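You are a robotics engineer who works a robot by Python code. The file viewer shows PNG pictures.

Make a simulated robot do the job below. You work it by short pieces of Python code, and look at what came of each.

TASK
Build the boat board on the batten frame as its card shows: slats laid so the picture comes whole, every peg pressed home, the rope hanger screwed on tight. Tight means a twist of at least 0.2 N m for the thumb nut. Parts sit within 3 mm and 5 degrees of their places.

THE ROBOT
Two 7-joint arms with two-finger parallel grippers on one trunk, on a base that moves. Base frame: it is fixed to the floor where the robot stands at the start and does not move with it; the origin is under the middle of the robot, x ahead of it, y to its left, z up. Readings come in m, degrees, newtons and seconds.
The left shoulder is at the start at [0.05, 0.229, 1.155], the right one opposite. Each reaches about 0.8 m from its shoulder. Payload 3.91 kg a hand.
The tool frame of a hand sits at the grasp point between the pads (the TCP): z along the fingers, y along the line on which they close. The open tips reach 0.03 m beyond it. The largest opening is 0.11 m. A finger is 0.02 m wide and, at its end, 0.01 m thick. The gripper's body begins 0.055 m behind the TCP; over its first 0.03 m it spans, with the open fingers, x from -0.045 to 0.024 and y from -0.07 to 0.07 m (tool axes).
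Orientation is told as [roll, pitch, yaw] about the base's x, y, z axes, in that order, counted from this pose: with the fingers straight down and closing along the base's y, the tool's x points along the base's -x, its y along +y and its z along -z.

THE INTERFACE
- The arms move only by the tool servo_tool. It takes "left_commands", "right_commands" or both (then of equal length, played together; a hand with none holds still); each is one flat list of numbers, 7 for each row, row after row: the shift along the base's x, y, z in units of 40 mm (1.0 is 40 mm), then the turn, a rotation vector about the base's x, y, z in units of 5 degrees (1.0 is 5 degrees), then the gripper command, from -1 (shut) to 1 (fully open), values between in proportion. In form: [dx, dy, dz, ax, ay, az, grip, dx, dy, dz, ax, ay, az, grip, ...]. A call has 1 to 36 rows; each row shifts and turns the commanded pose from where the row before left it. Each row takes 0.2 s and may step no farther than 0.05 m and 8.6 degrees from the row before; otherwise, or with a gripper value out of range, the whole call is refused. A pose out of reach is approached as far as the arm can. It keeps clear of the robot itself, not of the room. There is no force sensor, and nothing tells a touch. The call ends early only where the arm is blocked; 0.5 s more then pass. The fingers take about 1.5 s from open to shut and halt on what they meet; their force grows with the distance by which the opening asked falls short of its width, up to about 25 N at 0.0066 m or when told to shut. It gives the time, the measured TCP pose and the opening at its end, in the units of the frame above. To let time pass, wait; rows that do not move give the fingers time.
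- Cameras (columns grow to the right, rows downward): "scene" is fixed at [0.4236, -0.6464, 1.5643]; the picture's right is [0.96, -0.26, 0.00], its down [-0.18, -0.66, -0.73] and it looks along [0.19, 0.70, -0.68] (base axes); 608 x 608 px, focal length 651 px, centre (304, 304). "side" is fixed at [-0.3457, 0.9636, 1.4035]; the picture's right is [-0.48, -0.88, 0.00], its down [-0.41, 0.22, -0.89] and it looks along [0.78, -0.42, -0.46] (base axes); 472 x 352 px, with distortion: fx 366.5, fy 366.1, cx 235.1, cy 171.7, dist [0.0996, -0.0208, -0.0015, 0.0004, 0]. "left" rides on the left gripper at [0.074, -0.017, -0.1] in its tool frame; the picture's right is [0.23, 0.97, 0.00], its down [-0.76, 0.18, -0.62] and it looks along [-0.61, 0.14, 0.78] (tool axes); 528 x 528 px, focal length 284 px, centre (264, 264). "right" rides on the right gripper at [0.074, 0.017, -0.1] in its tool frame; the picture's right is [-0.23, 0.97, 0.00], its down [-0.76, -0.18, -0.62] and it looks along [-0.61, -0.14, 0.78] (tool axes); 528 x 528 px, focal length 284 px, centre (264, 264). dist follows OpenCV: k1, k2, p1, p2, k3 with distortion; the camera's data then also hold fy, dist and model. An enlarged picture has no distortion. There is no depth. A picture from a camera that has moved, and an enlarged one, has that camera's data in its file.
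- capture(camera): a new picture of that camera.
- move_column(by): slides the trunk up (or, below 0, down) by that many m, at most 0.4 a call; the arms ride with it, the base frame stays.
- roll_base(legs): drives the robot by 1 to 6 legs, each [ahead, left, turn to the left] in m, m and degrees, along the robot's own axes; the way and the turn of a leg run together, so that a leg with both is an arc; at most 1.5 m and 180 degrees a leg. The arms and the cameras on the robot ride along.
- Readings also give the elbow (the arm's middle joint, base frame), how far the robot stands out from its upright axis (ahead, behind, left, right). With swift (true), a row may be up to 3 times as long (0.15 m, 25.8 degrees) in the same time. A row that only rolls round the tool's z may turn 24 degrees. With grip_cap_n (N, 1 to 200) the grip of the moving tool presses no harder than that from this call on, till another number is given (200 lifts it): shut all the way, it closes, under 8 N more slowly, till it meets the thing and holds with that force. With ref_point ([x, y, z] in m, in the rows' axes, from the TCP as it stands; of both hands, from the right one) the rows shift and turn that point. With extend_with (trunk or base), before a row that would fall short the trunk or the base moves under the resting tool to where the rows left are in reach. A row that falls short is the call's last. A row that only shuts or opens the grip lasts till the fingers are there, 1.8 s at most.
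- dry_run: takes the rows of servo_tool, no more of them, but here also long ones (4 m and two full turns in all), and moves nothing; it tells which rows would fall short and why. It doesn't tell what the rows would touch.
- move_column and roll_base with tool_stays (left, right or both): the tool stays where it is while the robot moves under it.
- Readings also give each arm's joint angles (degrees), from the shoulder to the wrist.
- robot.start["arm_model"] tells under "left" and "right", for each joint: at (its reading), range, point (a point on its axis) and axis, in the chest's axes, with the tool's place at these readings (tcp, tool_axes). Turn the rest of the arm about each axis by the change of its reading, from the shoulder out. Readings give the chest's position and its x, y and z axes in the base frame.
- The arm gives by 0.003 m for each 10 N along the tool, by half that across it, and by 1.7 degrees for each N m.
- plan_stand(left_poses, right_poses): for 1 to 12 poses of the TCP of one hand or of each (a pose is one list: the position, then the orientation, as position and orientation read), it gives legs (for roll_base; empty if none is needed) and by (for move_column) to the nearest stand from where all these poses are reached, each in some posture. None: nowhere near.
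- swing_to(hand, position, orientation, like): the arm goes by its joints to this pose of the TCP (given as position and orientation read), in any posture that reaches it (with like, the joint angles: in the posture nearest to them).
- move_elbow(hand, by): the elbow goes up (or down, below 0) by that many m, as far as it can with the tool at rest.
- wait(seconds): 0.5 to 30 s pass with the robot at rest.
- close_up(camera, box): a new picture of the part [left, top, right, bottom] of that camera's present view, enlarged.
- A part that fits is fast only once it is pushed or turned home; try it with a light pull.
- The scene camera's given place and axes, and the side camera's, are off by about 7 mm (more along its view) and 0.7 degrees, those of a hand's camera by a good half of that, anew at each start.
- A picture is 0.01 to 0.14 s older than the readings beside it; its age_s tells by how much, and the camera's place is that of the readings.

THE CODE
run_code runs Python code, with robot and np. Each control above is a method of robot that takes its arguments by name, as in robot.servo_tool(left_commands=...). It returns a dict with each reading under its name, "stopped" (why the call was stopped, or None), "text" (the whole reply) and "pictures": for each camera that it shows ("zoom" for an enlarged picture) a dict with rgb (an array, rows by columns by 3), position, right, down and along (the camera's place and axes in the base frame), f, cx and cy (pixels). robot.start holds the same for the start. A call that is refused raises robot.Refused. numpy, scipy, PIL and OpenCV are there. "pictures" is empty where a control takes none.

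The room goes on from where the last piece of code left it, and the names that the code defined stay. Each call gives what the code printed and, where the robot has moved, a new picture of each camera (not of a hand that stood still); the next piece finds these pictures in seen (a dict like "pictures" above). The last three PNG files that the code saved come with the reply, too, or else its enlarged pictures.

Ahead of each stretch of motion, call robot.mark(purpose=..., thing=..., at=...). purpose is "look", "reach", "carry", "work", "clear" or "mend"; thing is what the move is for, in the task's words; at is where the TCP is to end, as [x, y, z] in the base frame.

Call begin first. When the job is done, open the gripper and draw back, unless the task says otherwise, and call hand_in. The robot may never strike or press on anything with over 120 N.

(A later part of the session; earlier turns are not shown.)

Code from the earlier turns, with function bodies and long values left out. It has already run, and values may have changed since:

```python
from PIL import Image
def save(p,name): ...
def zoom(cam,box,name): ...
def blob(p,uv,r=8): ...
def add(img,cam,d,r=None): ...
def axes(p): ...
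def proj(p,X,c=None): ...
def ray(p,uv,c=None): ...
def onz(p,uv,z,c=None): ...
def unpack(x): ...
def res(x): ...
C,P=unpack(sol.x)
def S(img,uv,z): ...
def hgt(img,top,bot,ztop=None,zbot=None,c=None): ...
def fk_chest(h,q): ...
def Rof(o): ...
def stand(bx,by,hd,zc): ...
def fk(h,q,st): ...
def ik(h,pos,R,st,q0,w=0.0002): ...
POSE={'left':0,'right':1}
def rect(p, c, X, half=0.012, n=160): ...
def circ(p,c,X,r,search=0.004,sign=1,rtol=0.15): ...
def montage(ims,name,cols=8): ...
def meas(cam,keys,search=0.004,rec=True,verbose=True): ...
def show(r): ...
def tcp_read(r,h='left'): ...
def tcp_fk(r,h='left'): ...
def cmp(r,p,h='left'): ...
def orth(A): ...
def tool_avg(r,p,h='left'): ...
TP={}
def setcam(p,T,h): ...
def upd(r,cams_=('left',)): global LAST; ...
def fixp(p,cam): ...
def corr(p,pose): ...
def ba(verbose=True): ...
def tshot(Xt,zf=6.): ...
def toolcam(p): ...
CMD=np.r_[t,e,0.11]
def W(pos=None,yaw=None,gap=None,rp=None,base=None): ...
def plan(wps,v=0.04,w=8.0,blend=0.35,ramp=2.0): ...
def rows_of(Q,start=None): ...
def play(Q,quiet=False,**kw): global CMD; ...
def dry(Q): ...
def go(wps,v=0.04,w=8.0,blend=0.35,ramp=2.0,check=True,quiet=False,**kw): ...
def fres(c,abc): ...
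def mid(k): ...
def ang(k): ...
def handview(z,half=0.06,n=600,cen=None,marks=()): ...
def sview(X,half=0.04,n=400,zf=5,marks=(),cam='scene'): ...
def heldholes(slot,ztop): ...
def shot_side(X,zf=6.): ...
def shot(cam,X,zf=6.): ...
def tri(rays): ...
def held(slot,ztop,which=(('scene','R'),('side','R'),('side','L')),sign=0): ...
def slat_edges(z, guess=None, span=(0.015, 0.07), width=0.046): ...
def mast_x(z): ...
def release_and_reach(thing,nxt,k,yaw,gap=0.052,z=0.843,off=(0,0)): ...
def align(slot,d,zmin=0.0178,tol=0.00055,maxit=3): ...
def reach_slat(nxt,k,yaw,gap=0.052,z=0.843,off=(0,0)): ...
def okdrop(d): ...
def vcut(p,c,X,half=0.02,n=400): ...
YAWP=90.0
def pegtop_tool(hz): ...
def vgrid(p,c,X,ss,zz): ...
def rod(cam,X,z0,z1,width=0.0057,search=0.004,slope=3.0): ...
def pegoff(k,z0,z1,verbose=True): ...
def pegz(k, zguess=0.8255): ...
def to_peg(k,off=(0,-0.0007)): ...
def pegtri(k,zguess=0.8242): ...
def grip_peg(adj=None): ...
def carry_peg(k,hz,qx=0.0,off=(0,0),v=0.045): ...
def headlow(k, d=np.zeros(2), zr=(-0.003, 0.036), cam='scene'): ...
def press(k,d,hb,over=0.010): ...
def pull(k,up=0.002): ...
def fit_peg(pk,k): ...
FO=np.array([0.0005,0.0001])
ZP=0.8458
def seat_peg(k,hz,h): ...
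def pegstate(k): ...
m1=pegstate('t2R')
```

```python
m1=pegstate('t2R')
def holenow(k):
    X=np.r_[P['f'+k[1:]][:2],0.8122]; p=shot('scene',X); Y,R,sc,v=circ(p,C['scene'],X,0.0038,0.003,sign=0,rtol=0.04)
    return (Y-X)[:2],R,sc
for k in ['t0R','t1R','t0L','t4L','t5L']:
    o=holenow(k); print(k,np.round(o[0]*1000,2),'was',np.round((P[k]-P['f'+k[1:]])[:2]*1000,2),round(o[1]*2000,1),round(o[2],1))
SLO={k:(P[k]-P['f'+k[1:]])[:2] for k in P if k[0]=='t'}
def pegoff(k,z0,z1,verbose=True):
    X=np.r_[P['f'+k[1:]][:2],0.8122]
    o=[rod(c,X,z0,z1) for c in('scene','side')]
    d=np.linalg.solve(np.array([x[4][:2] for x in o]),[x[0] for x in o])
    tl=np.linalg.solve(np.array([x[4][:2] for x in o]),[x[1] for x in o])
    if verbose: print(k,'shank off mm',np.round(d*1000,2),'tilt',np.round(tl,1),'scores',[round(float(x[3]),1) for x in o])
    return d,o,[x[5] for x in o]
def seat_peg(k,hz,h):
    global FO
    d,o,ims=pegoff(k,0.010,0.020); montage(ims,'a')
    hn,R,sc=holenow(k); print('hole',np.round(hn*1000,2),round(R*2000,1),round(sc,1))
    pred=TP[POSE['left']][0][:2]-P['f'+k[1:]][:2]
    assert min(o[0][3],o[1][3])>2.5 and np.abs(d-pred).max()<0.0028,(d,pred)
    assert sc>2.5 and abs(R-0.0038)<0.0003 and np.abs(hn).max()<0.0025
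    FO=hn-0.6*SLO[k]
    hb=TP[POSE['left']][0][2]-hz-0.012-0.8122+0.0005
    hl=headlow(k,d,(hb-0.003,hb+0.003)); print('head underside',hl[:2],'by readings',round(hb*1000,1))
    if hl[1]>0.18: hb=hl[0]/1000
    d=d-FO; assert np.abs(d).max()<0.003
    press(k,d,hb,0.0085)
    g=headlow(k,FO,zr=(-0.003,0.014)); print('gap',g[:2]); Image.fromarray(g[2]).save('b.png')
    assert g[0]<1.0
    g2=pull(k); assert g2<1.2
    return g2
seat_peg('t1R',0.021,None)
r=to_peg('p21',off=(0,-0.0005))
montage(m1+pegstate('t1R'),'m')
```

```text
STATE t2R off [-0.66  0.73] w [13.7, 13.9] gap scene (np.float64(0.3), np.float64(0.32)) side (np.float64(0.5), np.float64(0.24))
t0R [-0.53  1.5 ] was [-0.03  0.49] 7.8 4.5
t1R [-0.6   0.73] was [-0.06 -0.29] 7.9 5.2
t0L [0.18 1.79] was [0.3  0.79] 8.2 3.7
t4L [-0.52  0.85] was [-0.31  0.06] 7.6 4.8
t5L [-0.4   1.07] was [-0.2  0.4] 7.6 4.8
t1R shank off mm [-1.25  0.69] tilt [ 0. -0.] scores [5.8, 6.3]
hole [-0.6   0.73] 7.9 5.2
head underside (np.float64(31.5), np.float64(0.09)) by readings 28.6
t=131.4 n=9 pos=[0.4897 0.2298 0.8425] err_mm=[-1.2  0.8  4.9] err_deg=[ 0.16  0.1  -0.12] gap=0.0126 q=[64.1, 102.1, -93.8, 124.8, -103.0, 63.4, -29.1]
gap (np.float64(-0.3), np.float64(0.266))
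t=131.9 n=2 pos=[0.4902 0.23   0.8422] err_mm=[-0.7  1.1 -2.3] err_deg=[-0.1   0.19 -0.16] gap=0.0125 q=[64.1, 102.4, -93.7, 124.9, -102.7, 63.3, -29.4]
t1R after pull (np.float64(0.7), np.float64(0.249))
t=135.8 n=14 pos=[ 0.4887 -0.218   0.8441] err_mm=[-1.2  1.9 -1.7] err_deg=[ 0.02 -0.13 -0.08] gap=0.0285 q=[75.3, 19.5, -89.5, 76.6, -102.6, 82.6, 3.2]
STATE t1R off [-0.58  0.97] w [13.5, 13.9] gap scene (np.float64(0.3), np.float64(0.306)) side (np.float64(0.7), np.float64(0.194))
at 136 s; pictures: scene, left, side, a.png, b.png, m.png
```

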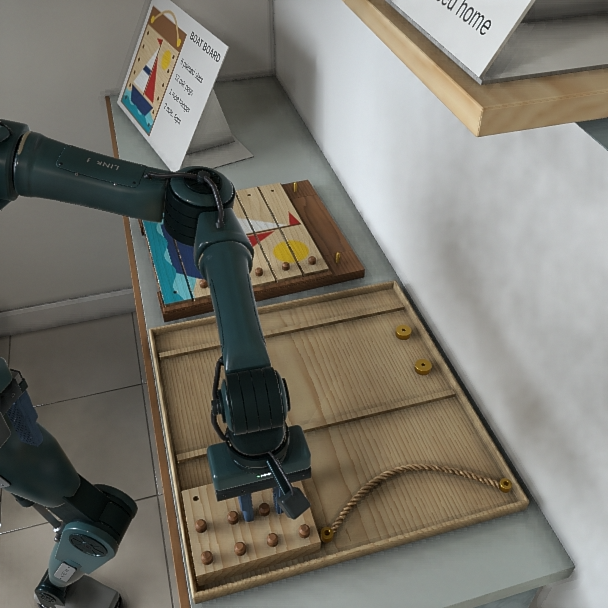

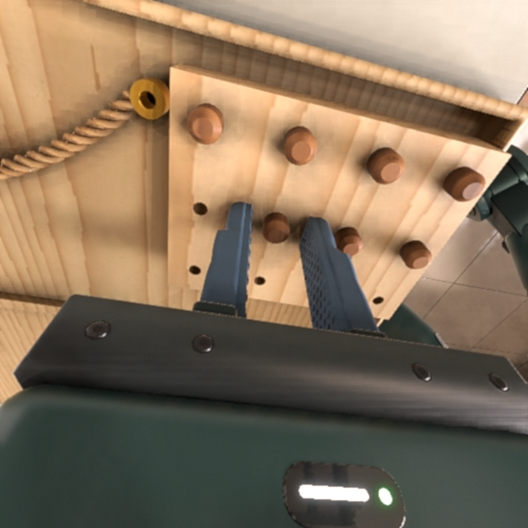

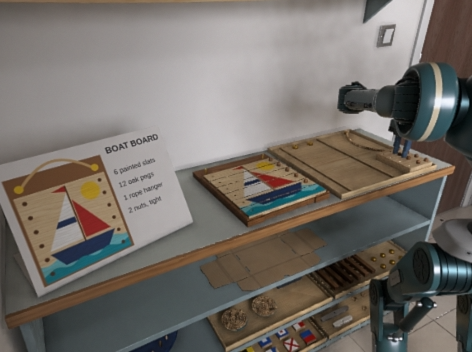

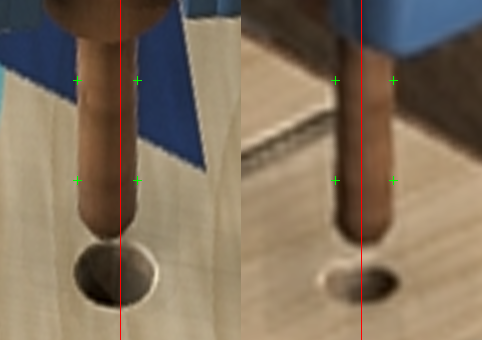

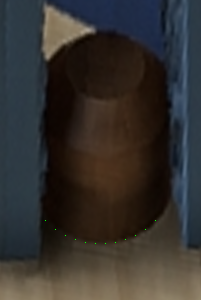

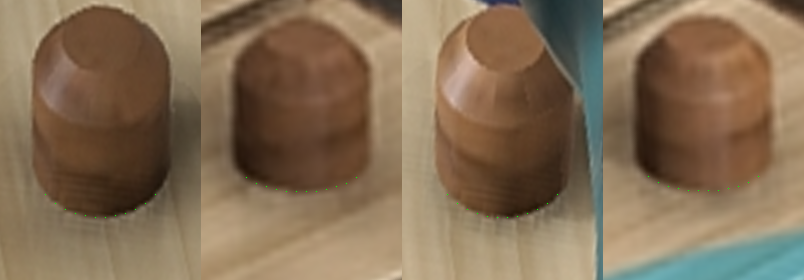

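```python
def pull(k,up=0.0012):
    zb=TP[POSE['left']][0][2]
    r=play([W(np.r_[CMD[:2],zb-0.002]),W(np.r_[CMD[:2],zb+up])])
    hl=headlow(k,FO,zr=(-0.003,0.012)); print(k,'after pull',hl[:2]); return hl[0]
CMD[:3]+=[-0.0005,0.0012,-0.0005]
fit_peg('p21','t0R')
r=to_peg('p11',off=(0,0))
montage(pegstate('t0R'),'m')
```

```text
at peg, off mm [-0.9  0.7 -2. ]
gripped: gap 0.0124 top in tool mm [-1.  -0.3 21.3] 7.7
t=139.8 n=14 pos=[0.4406 0.2285 0.872 ] err_mm=[ 1.2  0.7 -3. ] err_deg=[ 0.   -0.12 -0.09] gap=0.0124 q=[70.1, 110.0, -97.6, 136.9, -105.4, 67.2, -25.1]
t0R shank off mm [0.43 1.51] tilt [-0.  -1.7] scores [7.0, 6.1]
hole [-0.56  1.51] 7.9 3.8
head underside (np.float64(28.2), np.float64(0.217)) by readings 27.0
t=142.0 n=9 pos=[0.44   0.2271 0.8432] err_mm=[ 1.4 -0.5  4.9] err_deg=[ 0.02 -0.54 -0.23] gap=0.013 q=[67.3, 106.5, -101.6, 134.7, -110.8, 62.0, -22.0]
gap (np.float64(3.0), np.float64(0.126))
Traceback (most recent call last):
  File "code67", line 7, in <module>
    fit_peg('p21','t0R')
    ~~~~~~~^^^^^^^^^^^^^
  File "code64", line 11, in fit_peg
    return seat_peg(k,hz,h)
  File "code66", line 30, in seat_peg
    assert g[0]<1.0
           ^^^^^^^^
AssertionError
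at 142 s; pictures: scene, left, side, a.png, b.png
```

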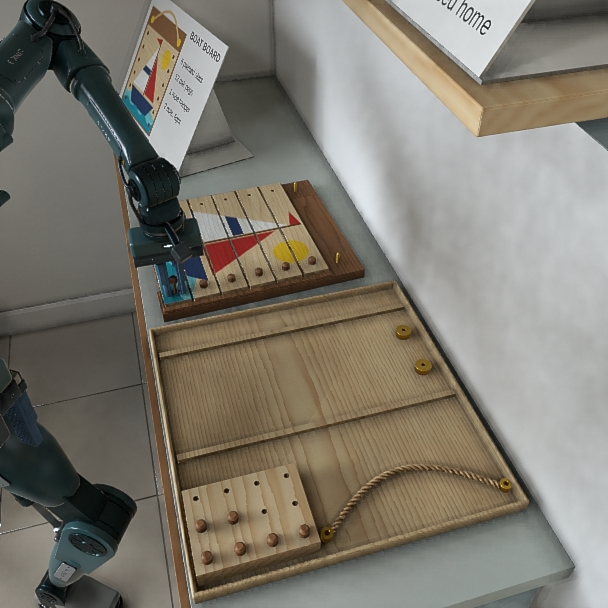

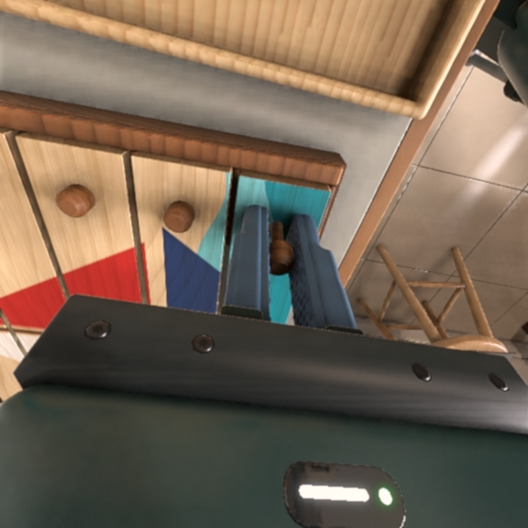

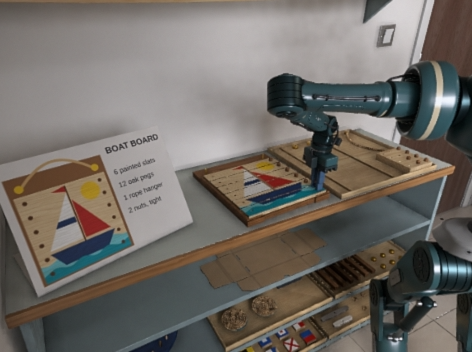

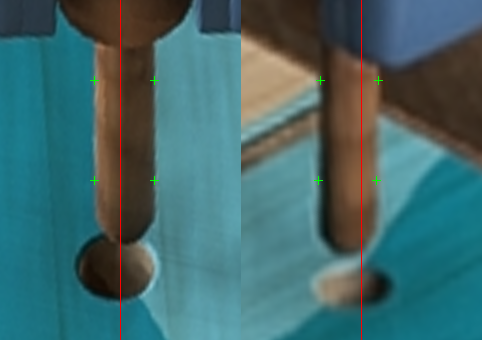

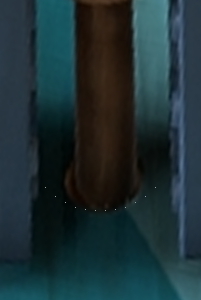

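```python
h=P['t0R']
pa=tshot([0,0,0.02]); pb=shot('scene',h+[0,0,0.012]); pc=shot('side',h+[0,0,0.012])
save(pa,'a.png');save(pb,'b.png')
hl=headlow('t0R',FO,zr=(0.006,0.022)); print(hl[:2])
X=np.r_[P['f0R'][:2],0.8122]
montage([vcut(pb,C['scene'],X+[0,0,0.012],n=500,half=0.025),vcut(pc,C['side'],X+[0,0,0.012],n=500,half=0.025)],'c')
for k in['t1R','t2R','t5R']: pegstate(k)
for k in['t5L','t4L','t3L']: print(k,holenow(k),SLO[k])
```

```text
(np.float64(21.9), np.float64(0.057))
STATE t1R off [-0.39  0.8 ] w [13.7, 13.7] gap scene (np.float64(0.5), np.float64(0.289)) side (np.float64(0.6), np.float64(0.241))
STATE t2R off [-0.66  0.73] w [13.7, 13.9] gap scene (np.float64(0.4), np.float64(0.315)) side (np.float64(0.5), np.float64(0.247))
STATE t5R off [-0.51  0.54] w [13.9, 13.9] gap scene (np.float64(0.6), np.float64(0.314)) side (np.float64(0.6), np.float64(0.245))
t5L (array([-0.0004,  0.0011]), np.float64(0.0038098445961581543), np.float64(4.81514033355957)) [-0.0002  0.0004]
t4L (array([-0.0005,  0.0009]), np.float64(0.003804121303088031), np.float64(4.793389115624557)) [-0.0003  0.0001]
t3L (array([-0.0005,  0.0006]), np.float64(0.0037993941794857615), np.float64(4.643948357459288)) [-0.0006 -0.0005]
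at 142 s; pictures: a.png, b.png, c.png
```

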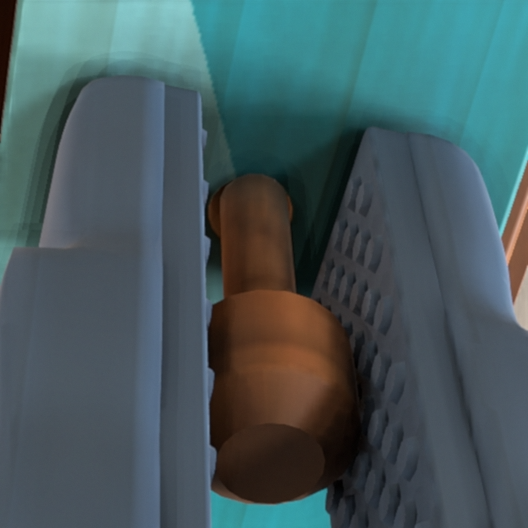

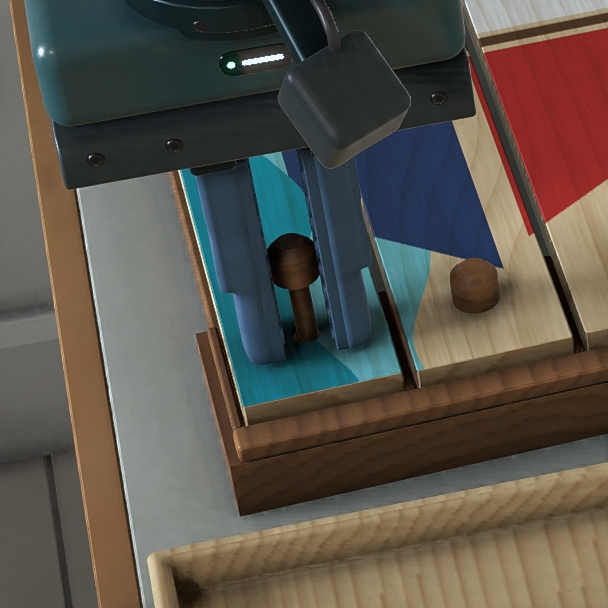

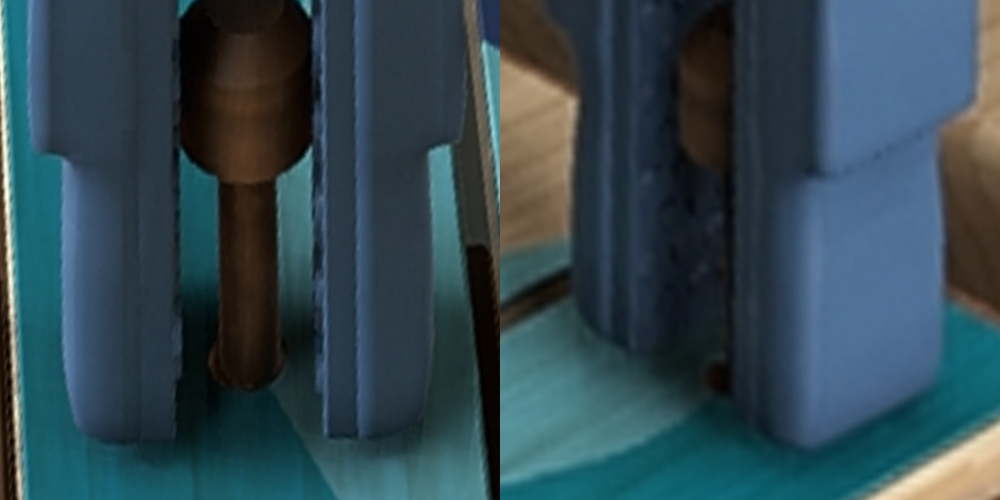

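```python
robot.mark(purpose='mend',thing='peg',at=[0.4395,0.2285,0.845])
r=play([W(CMD[:3]+[0,0.0003,0.005]),W(CMD[:3]+[0,0.001,0.008])])
pa=tshot([0,0,0.02]); pb=shot('scene',h+[0,0,0.012]); pc=shot('side',h+[0,0,0.012])
save(pa,'a.png')
montage([vcut(pb,C['scene'],X+[0,0,0.012],n=500,half=0.025),vcut(pc,C['side'],X+[0,0,0.012],n=500,half=0.025)],'c')
montage([rect(pa,C['left'],X,0.012,480)],'b')
```

```text
t=142.9 n=2 pos=[0.4392 0.2282 0.8453] err_mm=[ 0.6 -0.4 -1. ] err_deg=[-0.02 -0.12 -0.18] gap=0.0129 q=[67.2, 107.1, -101.0, 134.9, -109.9, 62.4, -22.7]
at 143 s; pictures: scene, side, a.png, c.png, b.png
```

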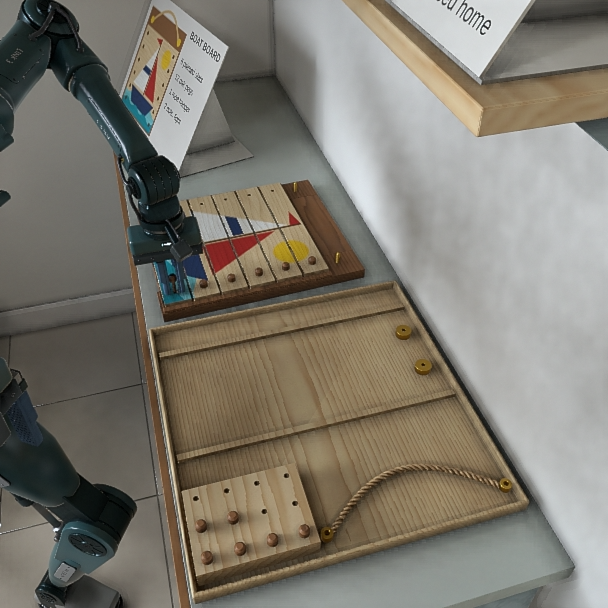

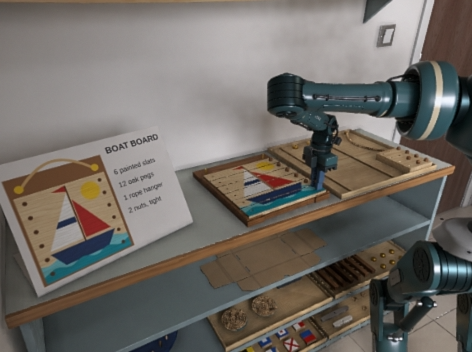

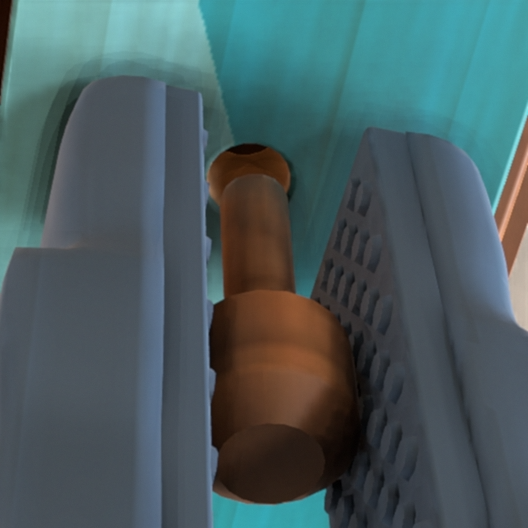

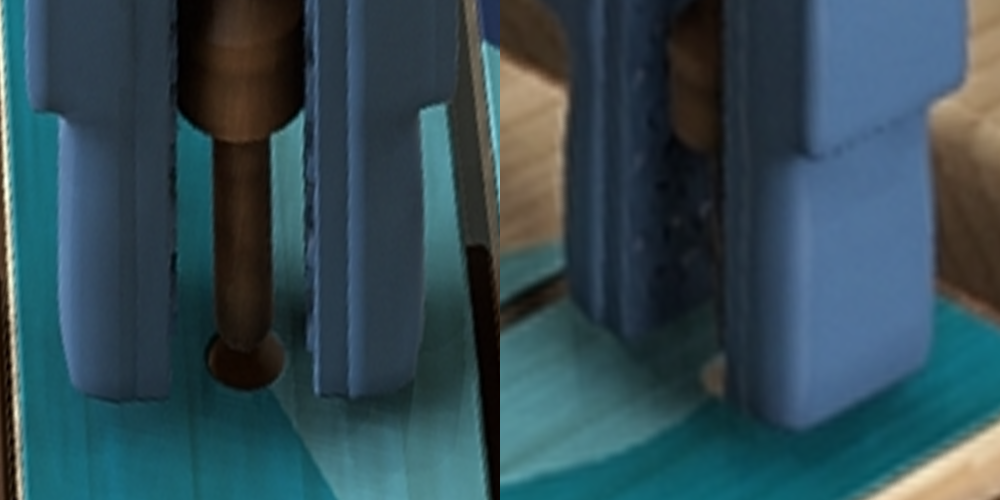

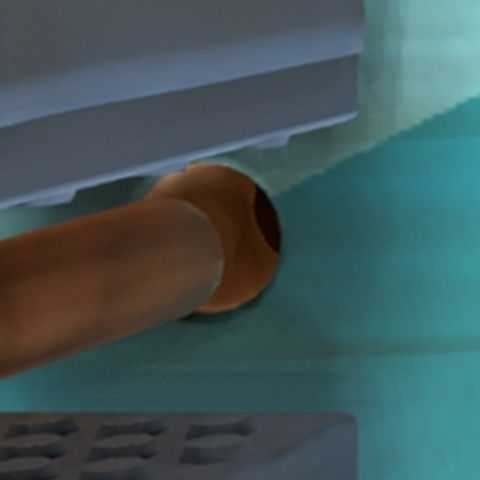

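```python
r=play([W(gap=0.018)])
pa=tshot([0,0,0.02]); pb=shot('scene',h+[0,0,0.012]); pc=shot('side',h+[0,0,0.012])
save(pa,'a.png')
montage([vcut(pb,C['scene'],X+[0,0,0.012],n=500,half=0.025),vcut(pc,C['side'],X+[0,0,0.012],n=500,half=0.025)],'c')
print(headlow('t0R',FO,zr=(0.0,0.02))[:2])
```

```text
t=143.4 n=1 pos=[0.4392 0.2282 0.8455] err_mm=[ 0.6 -0.4 -0.9] err_deg=[-0.01 -0.12 -0.17] gap=0.018 q=[67.2, 107.1, -101.0, 134.9, -109.9, 62.4, -22.7]
(np.float64(3.1), np.float64(0.164))
at 143 s; pictures: scene, left, side, a.png, c.png
```

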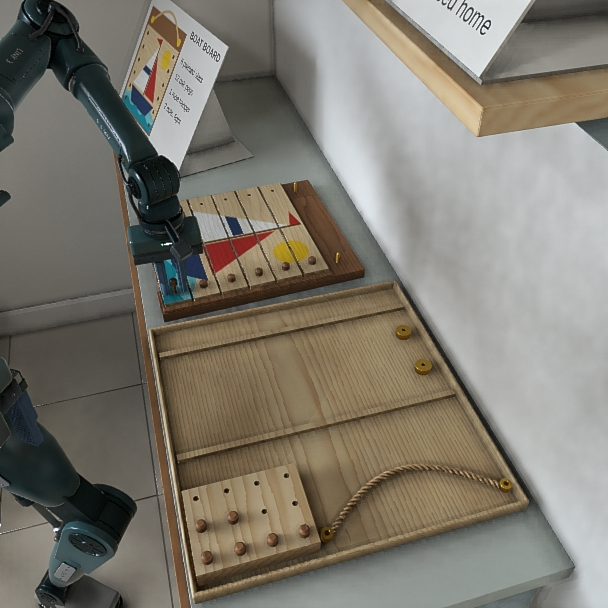

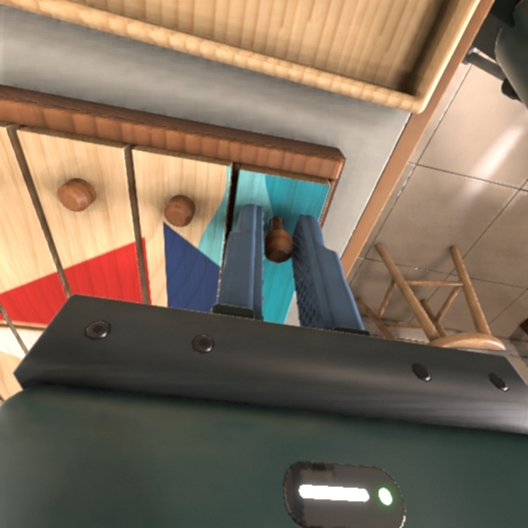

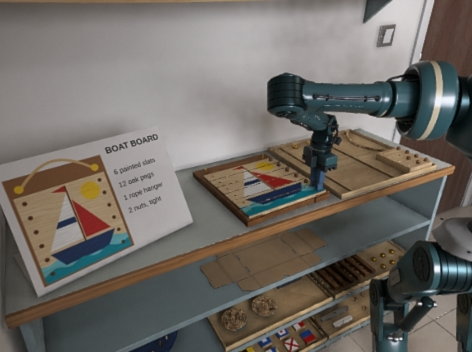

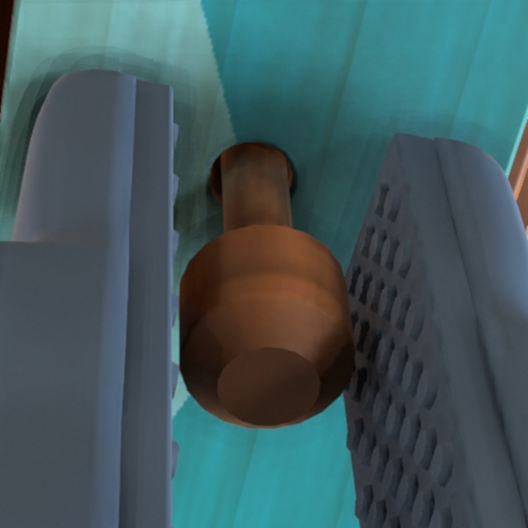

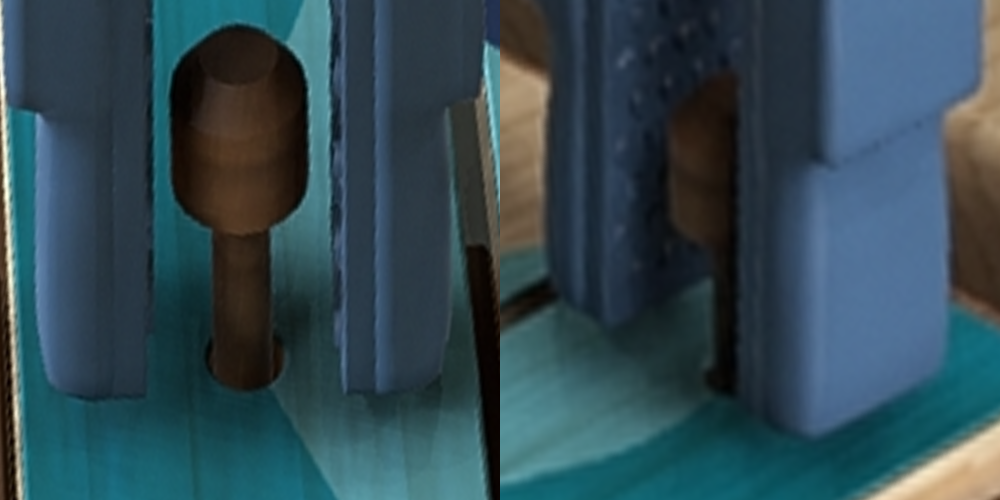

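```python
pa=tshot([0,0,0.02]); pb=shot('scene',h+[0,0,0.012]); pc=shot('side',h+[0,0,0.012])
save(pa,'a.png')
montage([vcut(pb,C['scene'],X+[0,0,0.012],n=500,half=0.025),vcut(pc,C['side'],X+[0,0,0.012],n=500,half=0.025)],'c')
```

```text
at 143 s; pictures: a.png, c.png
```

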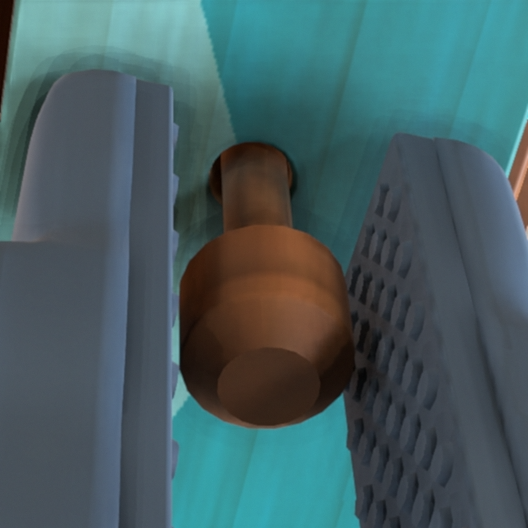

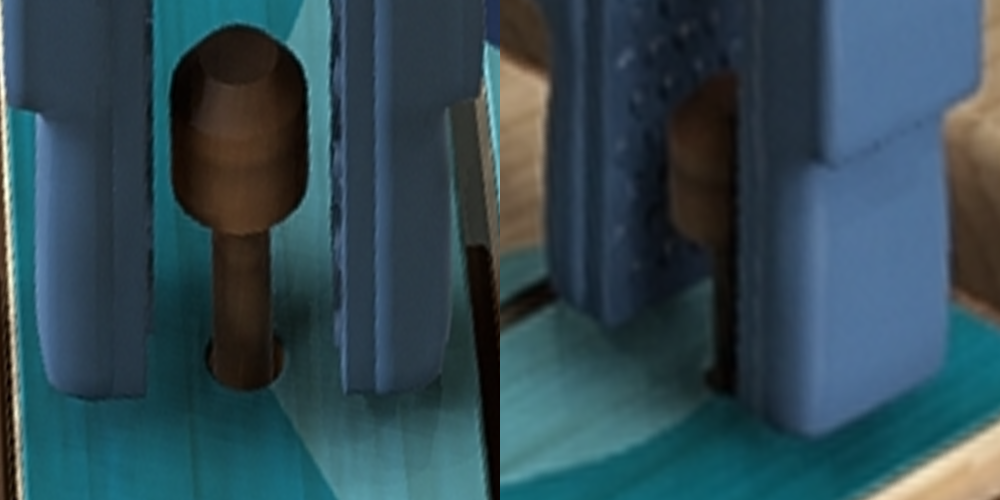

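```python
robot.mark(purpose='mend',thing='peg',at=[0.4393,0.2285,0.862])
r=go([W(CMD[:3]+[0,0.0003,0.015],gap=0.022)],v=0.008,ramp=0)
pa=tshot([0,0,0.025]); pb=shot('scene',h+[0,0,0.018]); pc=shot('side',h+[0,0,0.018])
save(pa,'a.png')
montage([vcut(pb,C['scene'],X+[0,0,0.012],n=500,half=0.025),vcut(pc,C['side'],X+[0,0,0.012],n=500,half=0.025)],'c')
```

```text
t=144.3 n=2 pos=[0.439  0.2277 0.8609] err_mm=[ 0.4 -1.2 -0.4] err_deg=[-0.01 -0.12 -0.11] gap=0.0217 q=[67.9, 108.8, -98.5, 136.3, -107.5, 64.8, -23.7]
at 144 s; pictures: scene, left, side, a.png, c.png
```

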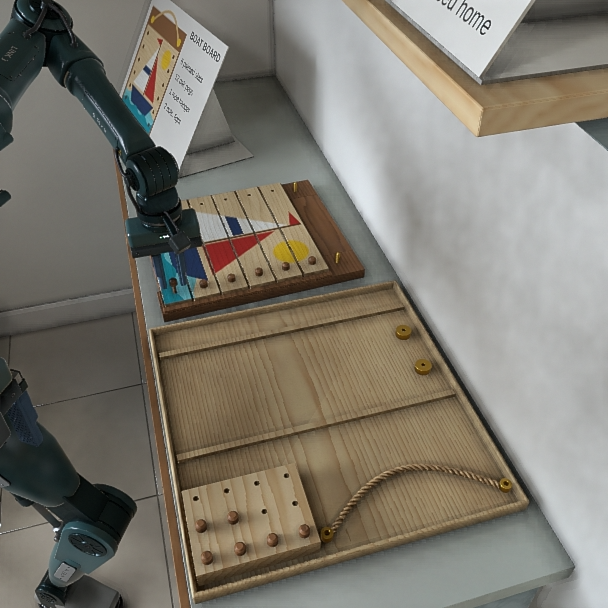

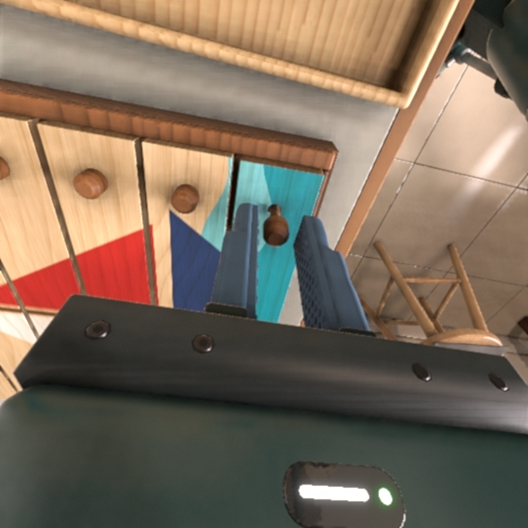

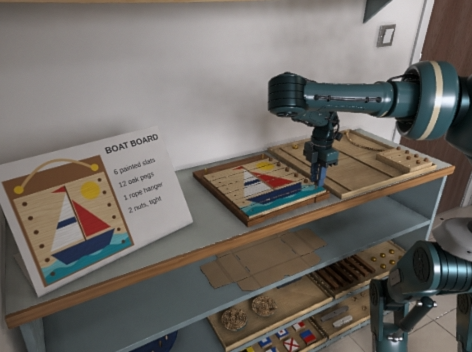

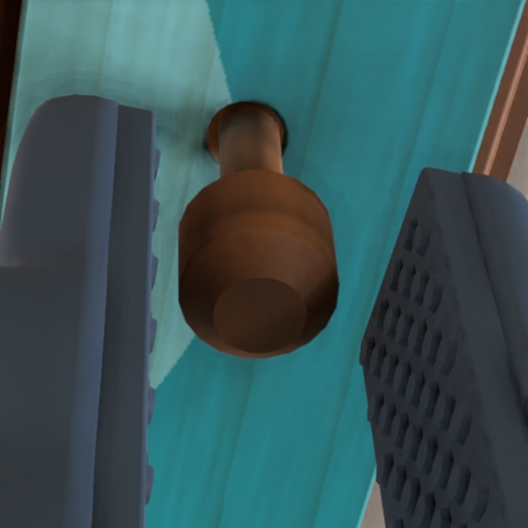

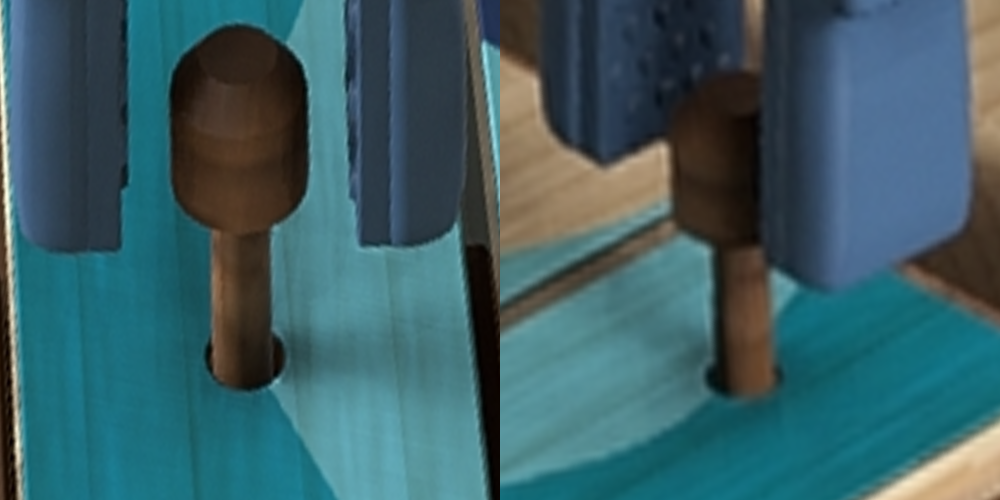

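```python
r=play([W(gap=0.0)])
robot.mark(purpose='work',thing='peg',at=[0.4394,0.227,0.843])
a=W(CMD[:3]+[0,0,-0.003])
r=play([a]+[W(a[:3]+[0,0,-z],base=a) for z in(0.004,0.008,0.012,0.016,0.02,0.023)])
g=headlow('t0R',FO,zr=(-0.003,0.02)); print(g[:2])
pb=shot('scene',h+[0,0,0.012]); pc=shot('side',h+[0,0,0.012])
montage([vcut(pb,C['scene'],X+[0,0,0.012],n=500,half=0.025),vcut(pc,C['side'],X+[0,0,0.012],n=500,half=0.025)],'c')
```

```text
t=145.1 n=1 pos=[0.4392 0.2276 0.8611] err_mm=[ 0.6 -1.3 -0.3] err_deg=[-0.02 -0.16 -0.12] gap=0.0121 q=[67.9, 108.8, -98.4, 136.3, -107.5, 64.8, -23.7]
t=146.8 n=7 pos=[0.4403 0.2273 0.8421] err_mm=[ 1.7 -1.6  6.8] err_deg=[-0.13 -0.14 -0.1 ] gap=0.0126 q=[68.8, 106.5, -103.1, 134.2, -110.5, 62.0, -22.6]
(np.float64(0.3), np.float64(0.16))
at 147 s; pictures: scene, left, side, c.png
```

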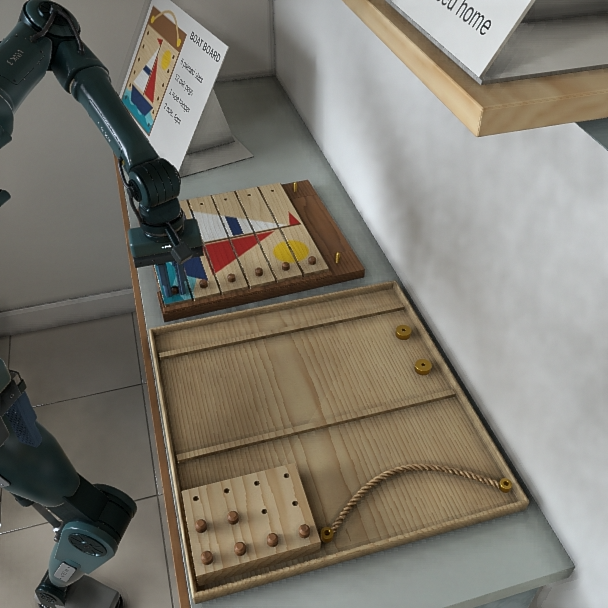

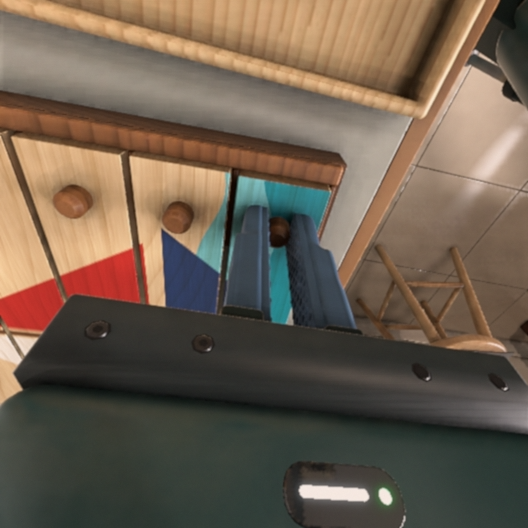

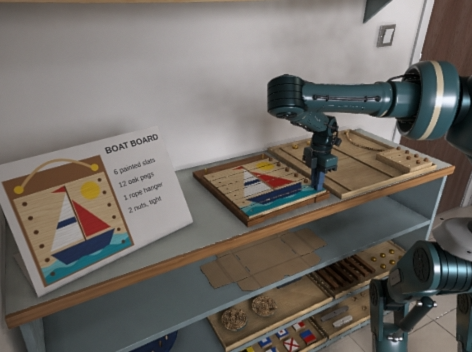

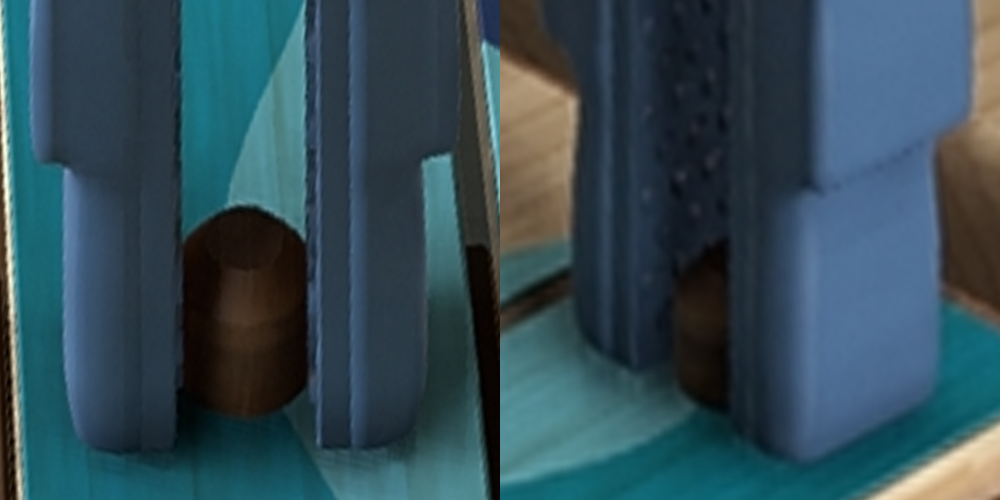

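```python
CMD[:3]+=[0,0,-0.0008]
pull('t0R')
r=to_peg('p11',off=(0,0))
montage(pegstate('t0R')+pegstate('t5R'),'m')
```

```text
t=147.5 n=2 pos=[0.4388 0.2275 0.8424] err_mm=[ 0.2 -1.4 -0.9] err_deg=[-0.15 -0.14 -0.15] gap=0.0125 q=[68.6, 106.8, -102.9, 134.6, -110.6, 62.1, -22.5]
t0R after pull (np.float64(0.9), np.float64(0.142))
t=151.3 n=14 pos=[ 0.4515 -0.2204  0.846 ] err_mm=[ 1.7 -0.9  0.2] err_deg=[ 0.11 -0.12 -0.14] gap=0.0287 q=[74.6, 18.6, -89.7, 82.5, -104.0, 83.7, 10.0]
STATE t0R off [-1.21  1.88] w [13.9, 13.9] gap scene (np.float64(0.3), np.float64(0.249)) side (np.float64(0.4), np.float64(0.094))
STATE t5R off [-1.01  0.64] w [13.9, 13.9] gap scene (np.float64(0.6), np.float64(0.305)) side (np.float64(0.5), np.float64(0.193))
at 151 s; pictures: scene, left, side, m.png
```

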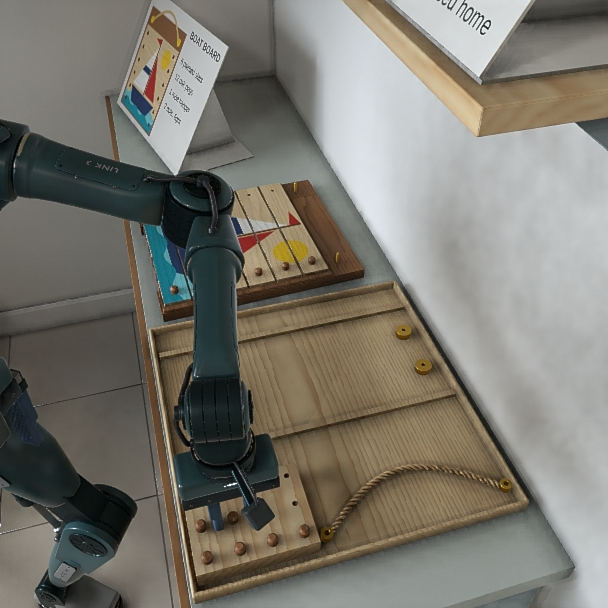

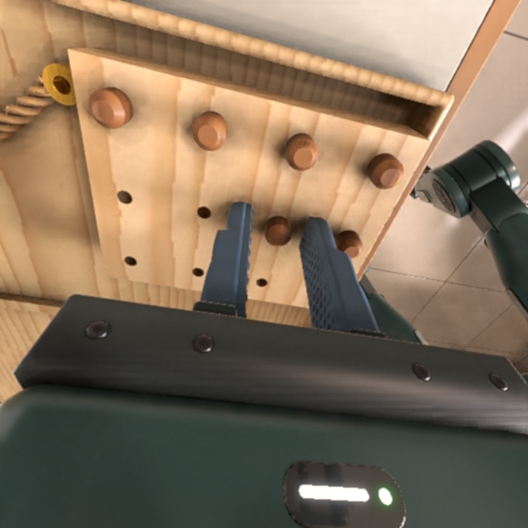

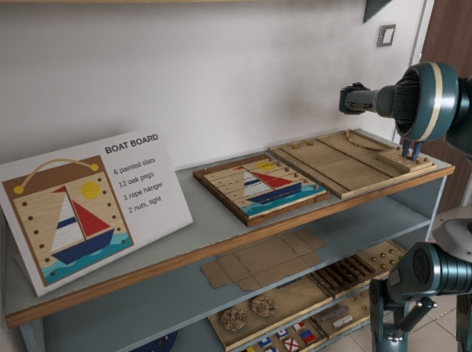

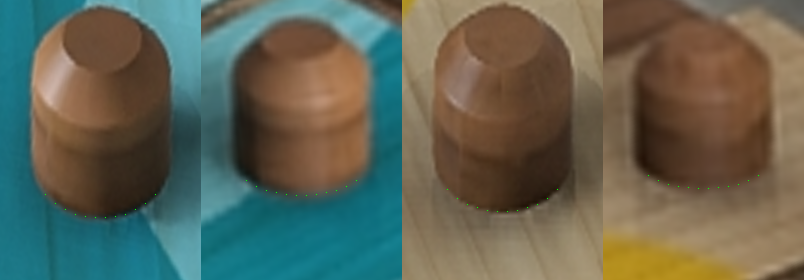

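```python
def seat_peg(k,hz,h):
    global FO
    d,o,ims=pegoff(k,0.010,0.020); montage(ims,'a')
    hn,R,sc=holenow(k); print('hole',np.round(hn*1000,2),round(R*2000,1),round(sc,1))
    pred=TP[POSE['left']][0][:2]-P['f'+k[1:]][:2]
    assert min(o[0][3],o[1][3])>2.5 and np.abs(d-pred).max()<0.0028,(d,pred)
    assert sc>2.3 and abs(R-0.0038)<0.0004 and np.abs(hn).max()<0.004
    FO=hn-0.3*SLO[k]
    hb=TP[POSE['left']][0][2]-hz-0.012-0.8122+0.0005
    hl=headlow(k,d,(hb-0.003,hb+0.003)); print('head underside',hl[:2],'by readings',round(hb*1000,1))
    if hl[1]>0.18: hb=hl[0]/1000
    d=d-FO; assert np.abs(d).max()<0.0035
    robot.mark(purpose='work',thing='peg',at=[CMD[0]-d[0],CMD[1]-d[1],CMD[2]-hb])
    dn=hb-0.0225   # tip 2.5 mm into the hole
    a=W(CMD[:3]+[-d[0]*0.75,-d[1]*0.75,-min(0.002,max(0,hb-0.027))])
    play([a,W(np.r_[a[:2],(a[2]+CMD[2]-dn)/2]),W(np.r_[a[:2],CMD[2]-dn])])
    return finish_peg(k)
def finish_peg(k):
    d,o,ims=pegoff(k,0.003,0.013); montage(ims,'a')
    hl=headlow(k,d,(0.018,0.029)); print('entered: off',np.round((d-FO)*1000,2),'head underside',hl[:2])
    hb=hl[0]/1000 if hl[1]>0.15 else 0.023
    assert np.linalg.norm(d-FO)<0.0011 or (hl[1]>0.15 and hb<0.0232),'not in'
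    a=CMD.copy(); T=max(hb,0.0225)+0.008
    play([W(a[:3]+[0,0,-z],base=a) for z in(0.003,0.008,0.013,0.018,0.023,0.027,T)])
    g=headlow(k,FO,zr=(-0.003,0.014)); print('gap',g[:2]); Image.fromarray(g[2]).save('b.png')
    assert g[0]<1.0 and g[1]>0.14
    g2=pull(k); assert g2<1.3
    return g2
FO=np.array([0.0001,0.0008])
fit_peg('p11','t5L')
r=to_peg('p01',off=(0,0))
montage(pegstate('t5L'),'m')
```

```text
at peg, off mm [ 2.  -1.6 -0.1]
gripped: gap 0.0126 top in tool mm [-0.1 -0.  20.7] 8.7
t=156.7 n=21 pos=[0.6799 0.4882 0.8717] err_mm=[ 1.8 -0.5 -2.7] err_deg=[ 0.1  -0.15 -0.14] gap=0.0126 q=[65.8, 89.2, -89.0, 45.9, -73.7, 73.2, -100.4]
t5L shank off mm [ 1.32 -0.06] tilt [ 0. -0.] scores [6.6, 3.5]
hole [-0.46  1.26] 7.7 3.7
head underside (np.float64(27.0), np.float64(0.23)) by readings 27.3
t=157.6 n=3 pos=[0.679  0.4896 0.8688] err_mm=[ 2.2 -0.  -1.1] err_deg=[-0.01 -0.14 -0.15] gap=0.0126 q=[65.3, 89.1, -89.3, 45.6, -72.9, 72.7, -100.9]
t5L shank off mm [-0.01  1.77] tilt [0.1 0.5] scores [6.1, 5.3]
entered: off [0.39 0.63] head underside (np.float64(24.8), np.float64(0.23))
t=159.5 n=7 pos=[0.6782 0.4895 0.8431] err_mm=[ 1.4 -0.1  6. ] err_deg=[-0.05 -0.47 -0.05] gap=0.0125 q=[61.2, 86.7, -91.5, 42.9, -67.7, 68.4, -102.7]
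gap (np.float64(0.2), np.float64(0.283))
t=160.0 n=2 pos=[0.679  0.4897 0.8428] err_mm=[ 2.3  0.1 -1.5] err_deg=[-0.12 -0.21 -0.12] gap=0.0125 q=[61.4, 86.9, -91.3, 43.1, -68.1, 68.8, -102.6]
t5L after pull (np.float64(0.2), np.float64(0.279))
t=165.3 n=21 pos=[ 0.409  -0.2179  0.8455] err_mm=[-0.9  1.6 -0.3] err_deg=[ 0.13 -0.1  -0.13] gap=0.0285 q=[70.7, 17.6, -86.0, 89.1, -108.4, 87.9, 16.6]
STATE t5L off [0.03 0.81] w [13.9, 13.9] gap scene (np.float64(0.4), np.float64(0.338)) side (np.float64(0.5), np.float64(0.222))
at 165 s; pictures: scene, left, side, a.png, b.png, m.png
```

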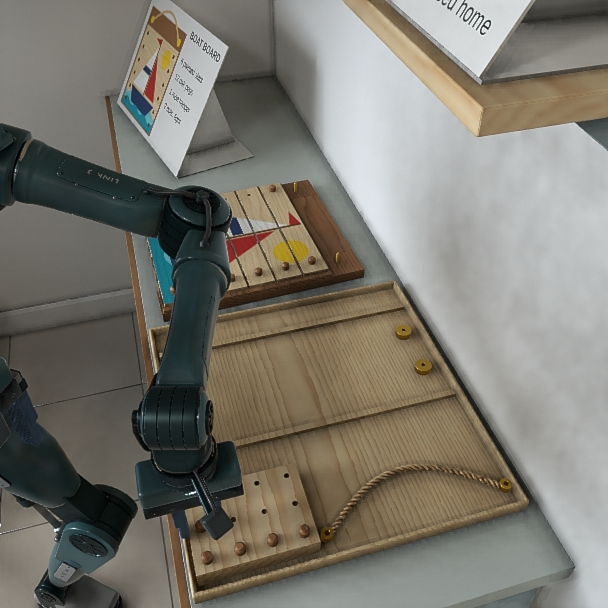

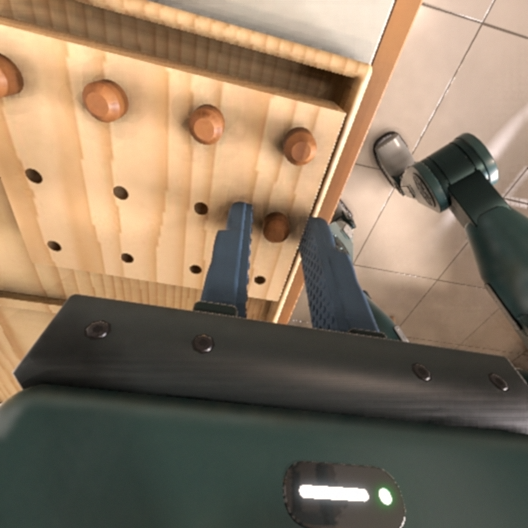

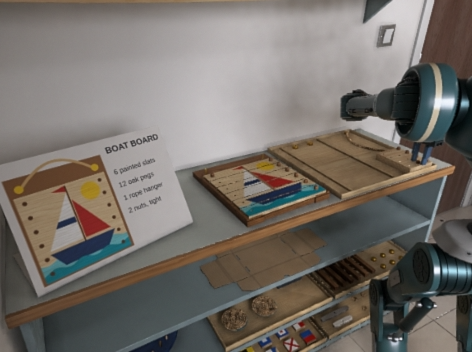

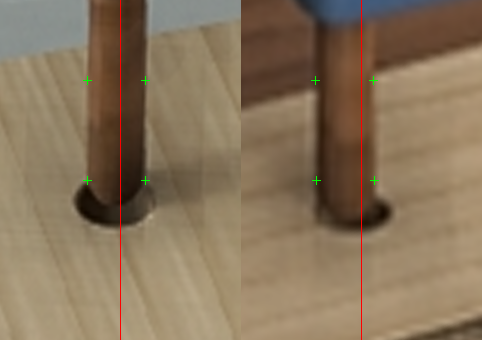

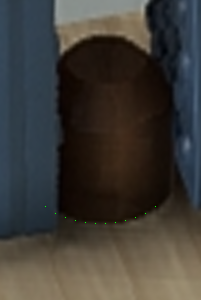

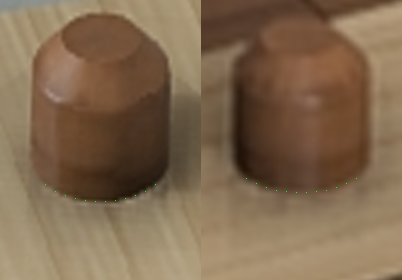

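```python
def fit_peg(pk,k):
    t=TP[POSE['left']][0]; e=t-np.r_[P[pk][:2]+[-0.0003,0.0007],ZP+0.0003]
    adj=np.where(np.abs(e)>[0.0009,0.0018,0.0012],-0.7*e,0); print('at peg, off mm',np.round(e*1000,1))
    hz,q=grip_peg(adj if np.any(adj) else None)
    qx=float(np.clip(TP[POSE['left']][0][1]-P[pk][1]-0.0007,-0.002,0.002))
    h=P['f'+k[1:]][:2]+FO+[0,qx]+HOFF; zh=0.8122+0.031+0.012+hz
    robot.mark(purpose='carry',thing='peg',at=[h[0],h[1],0.8242+hz])
    go([W(CMD[:3]+[0,0,0.034]),W(CMD[:3]+[0,0,0.06]),W([h[0],h[1],0.903],YAWP),W([h[0],h[1],zh],YAWP)],blend=0.45,v=0.048)
    return seat_peg(k,hz,h)
HOFF=np.array([-0.0007,0.0]); FO=np.array([0.0,0.0009])
fit_peg('p01','t4L')
r=to_peg('p32',off=(0,0)); m1=pegstate('t4L')
fit_peg('p32','t3L')
r=to_peg('p22',off=(0,0))
montage(m1+pegstate('t3L'),'m')
```

```text
at peg, off mm [-0.6  0.9 -0.6]
gripped: gap 0.0124 top in tool mm [-0.   0.  20.2] 8.9
t=170.3 n=19 pos=[0.6265 0.4859 0.8757] err_mm=[-0.9 -0.6  0.3] err_deg=[ 0.12 -0.08 -0.15] gap=0.0124 q=[64.4, 101.8, -91.1, 66.5, -74.1, 68.3, -93.0]
t4L shank off mm [-1.87 -0.2 ] tilt [ 0.7 -0.3] scores [7.0, 6.0]
hole [-0.54  1.05] 7.7 4.6
head underside (np.float64(31.8), np.float64(0.21)) by readings 31.8
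t=171.2 n=3 pos=[0.629  0.487  0.8658] err_mm=[ 0.5 -0.5 -0.3] err_deg=[ 0.12 -0.11 -0.16] gap=0.0124 q=[63.9, 100.5, -92.6, 65.0, -72.8, 66.6, -93.9]
t4L shank off mm [0.   1.11] tilt [ 0.5 -0.2] scores [6.6, 6.1]
entered: off [0.44 0.08] head underside (np.float64(21.4), np.float64(0.218))
t=172.9 n=7 pos=[0.6282 0.487  0.8422] err_mm=[-0.3 -0.5  6.6] err_deg=[ 0.02 -0.2   0.1 ] gap=0.0125 q=[62.2, 98.0, -96.2, 62.2, -69.0, 62.5, -95.7]
gap (np.float64(0.3), np.float64(0.29))
t=173.4 n=2 pos=[0.629  0.4874 0.8422] err_mm=[ 0.5 -0.1 -1.2] err_deg=[ 0.13 -0.07  0.02] gap=0.0125 q=[62.1, 98.4, -95.6, 63.0, -69.7, 62.8, -95.1]
t4L after pull (np.float64(0.3), np.float64(0.293))
t=178.8 n=21 pos=[ 0.5298 -0.2642  0.8458] err_mm=[-0.1 -2.7 -0. ] err_deg=[ 0.16  0.02 -0.04] gap=0.0277 q=[75.2, 8.6, -84.5, 53.4, -103.7, 84.0, -9.8]
STATE t4L off [-0.06  1.08] w [13.7, 13.9] gap scene (np.float64(0.3), np.float64(0.339)) side (np.float64(0.4), np.float64(0.213))
at peg, off mm [ 0.2 -3.4 -0.3]
gripped: gap 0.0125 top in tool mm [-0.4  0.  20.3] 8.7
t=184.0 n=20 pos=[0.5775 0.4824 0.8742] err_mm=[ 0.4 -1.  -1.3] err_deg=[ 0.15 -0.04 -0.1 ] gap=0.0125 q=[69.8, 111.0, -97.4, 80.4, -77.7, 65.5, -88.4]
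t3L shank off mm [-2.07 -0.39] tilt [ 0. -0.] scores [5.9, 5.6]
hole [-0.55  0.92] 7.7 4.3
head underside (np.float64(30.2), np.float64(0.258)) by readings 30.2
t=185.0 n=3 pos=[0.5787 0.4844 0.8663] err_mm=[ 0.4 -0.1 -1.4] err_deg=[ 0.15 -0.04 -0.05] gap=0.0125 q=[69.7, 110.1, -98.8, 79.2, -77.1, 64.2, -89.0]
t3L shank off mm [-0.56  1.08] tilt [ 0.7 -0.4] scores [5.5, 5.8]
entered: off [-0.18  0.02] head underside (np.float64(22.6), np.float64(0.268))
t=186.7 n=7 pos=[0.5787 0.4846 0.842 ] err_mm=[0.3 0.2 4.8] err_deg=[ 0.19 -0.06  0.06] gap=0.0126 q=[69.4, 108.0, -102.3, 77.3, -75.4, 60.7, -89.7]
gap (np.float64(0.4), np.float64(0.299))
t=187.3 n=2 pos=[0.5788 0.4843 0.8422] err_mm=[ 0.4 -0.1 -1. ] err_deg=[ 0.13  0.1  -0.04] gap=0.0125 q=[69.3, 108.2, -101.9, 77.6, -75.6, 61.0, -89.6]
t3L after pull (np.float64(0.4), np.float64(0.3))
t=192.5 n=21 pos=[ 0.4907 -0.2618  0.8455] err_mm=[ 0.7 -0.4 -0.3] err_deg=[0.22 0.1  0.01] gap=0.0283 q=[74.6, 10.4, -85.9, 63.6, -104.1, 84.6, -1.2]
STATE t3L off [-0.08  1.22] w [13.7, 13.7] gap scene (np.float64(0.3), np.float64(0.343)) side (np.float64(0.4), np.float64(0.207))
at 192 s; pictures: scene, left, side, a.png, b.png, m.png
```

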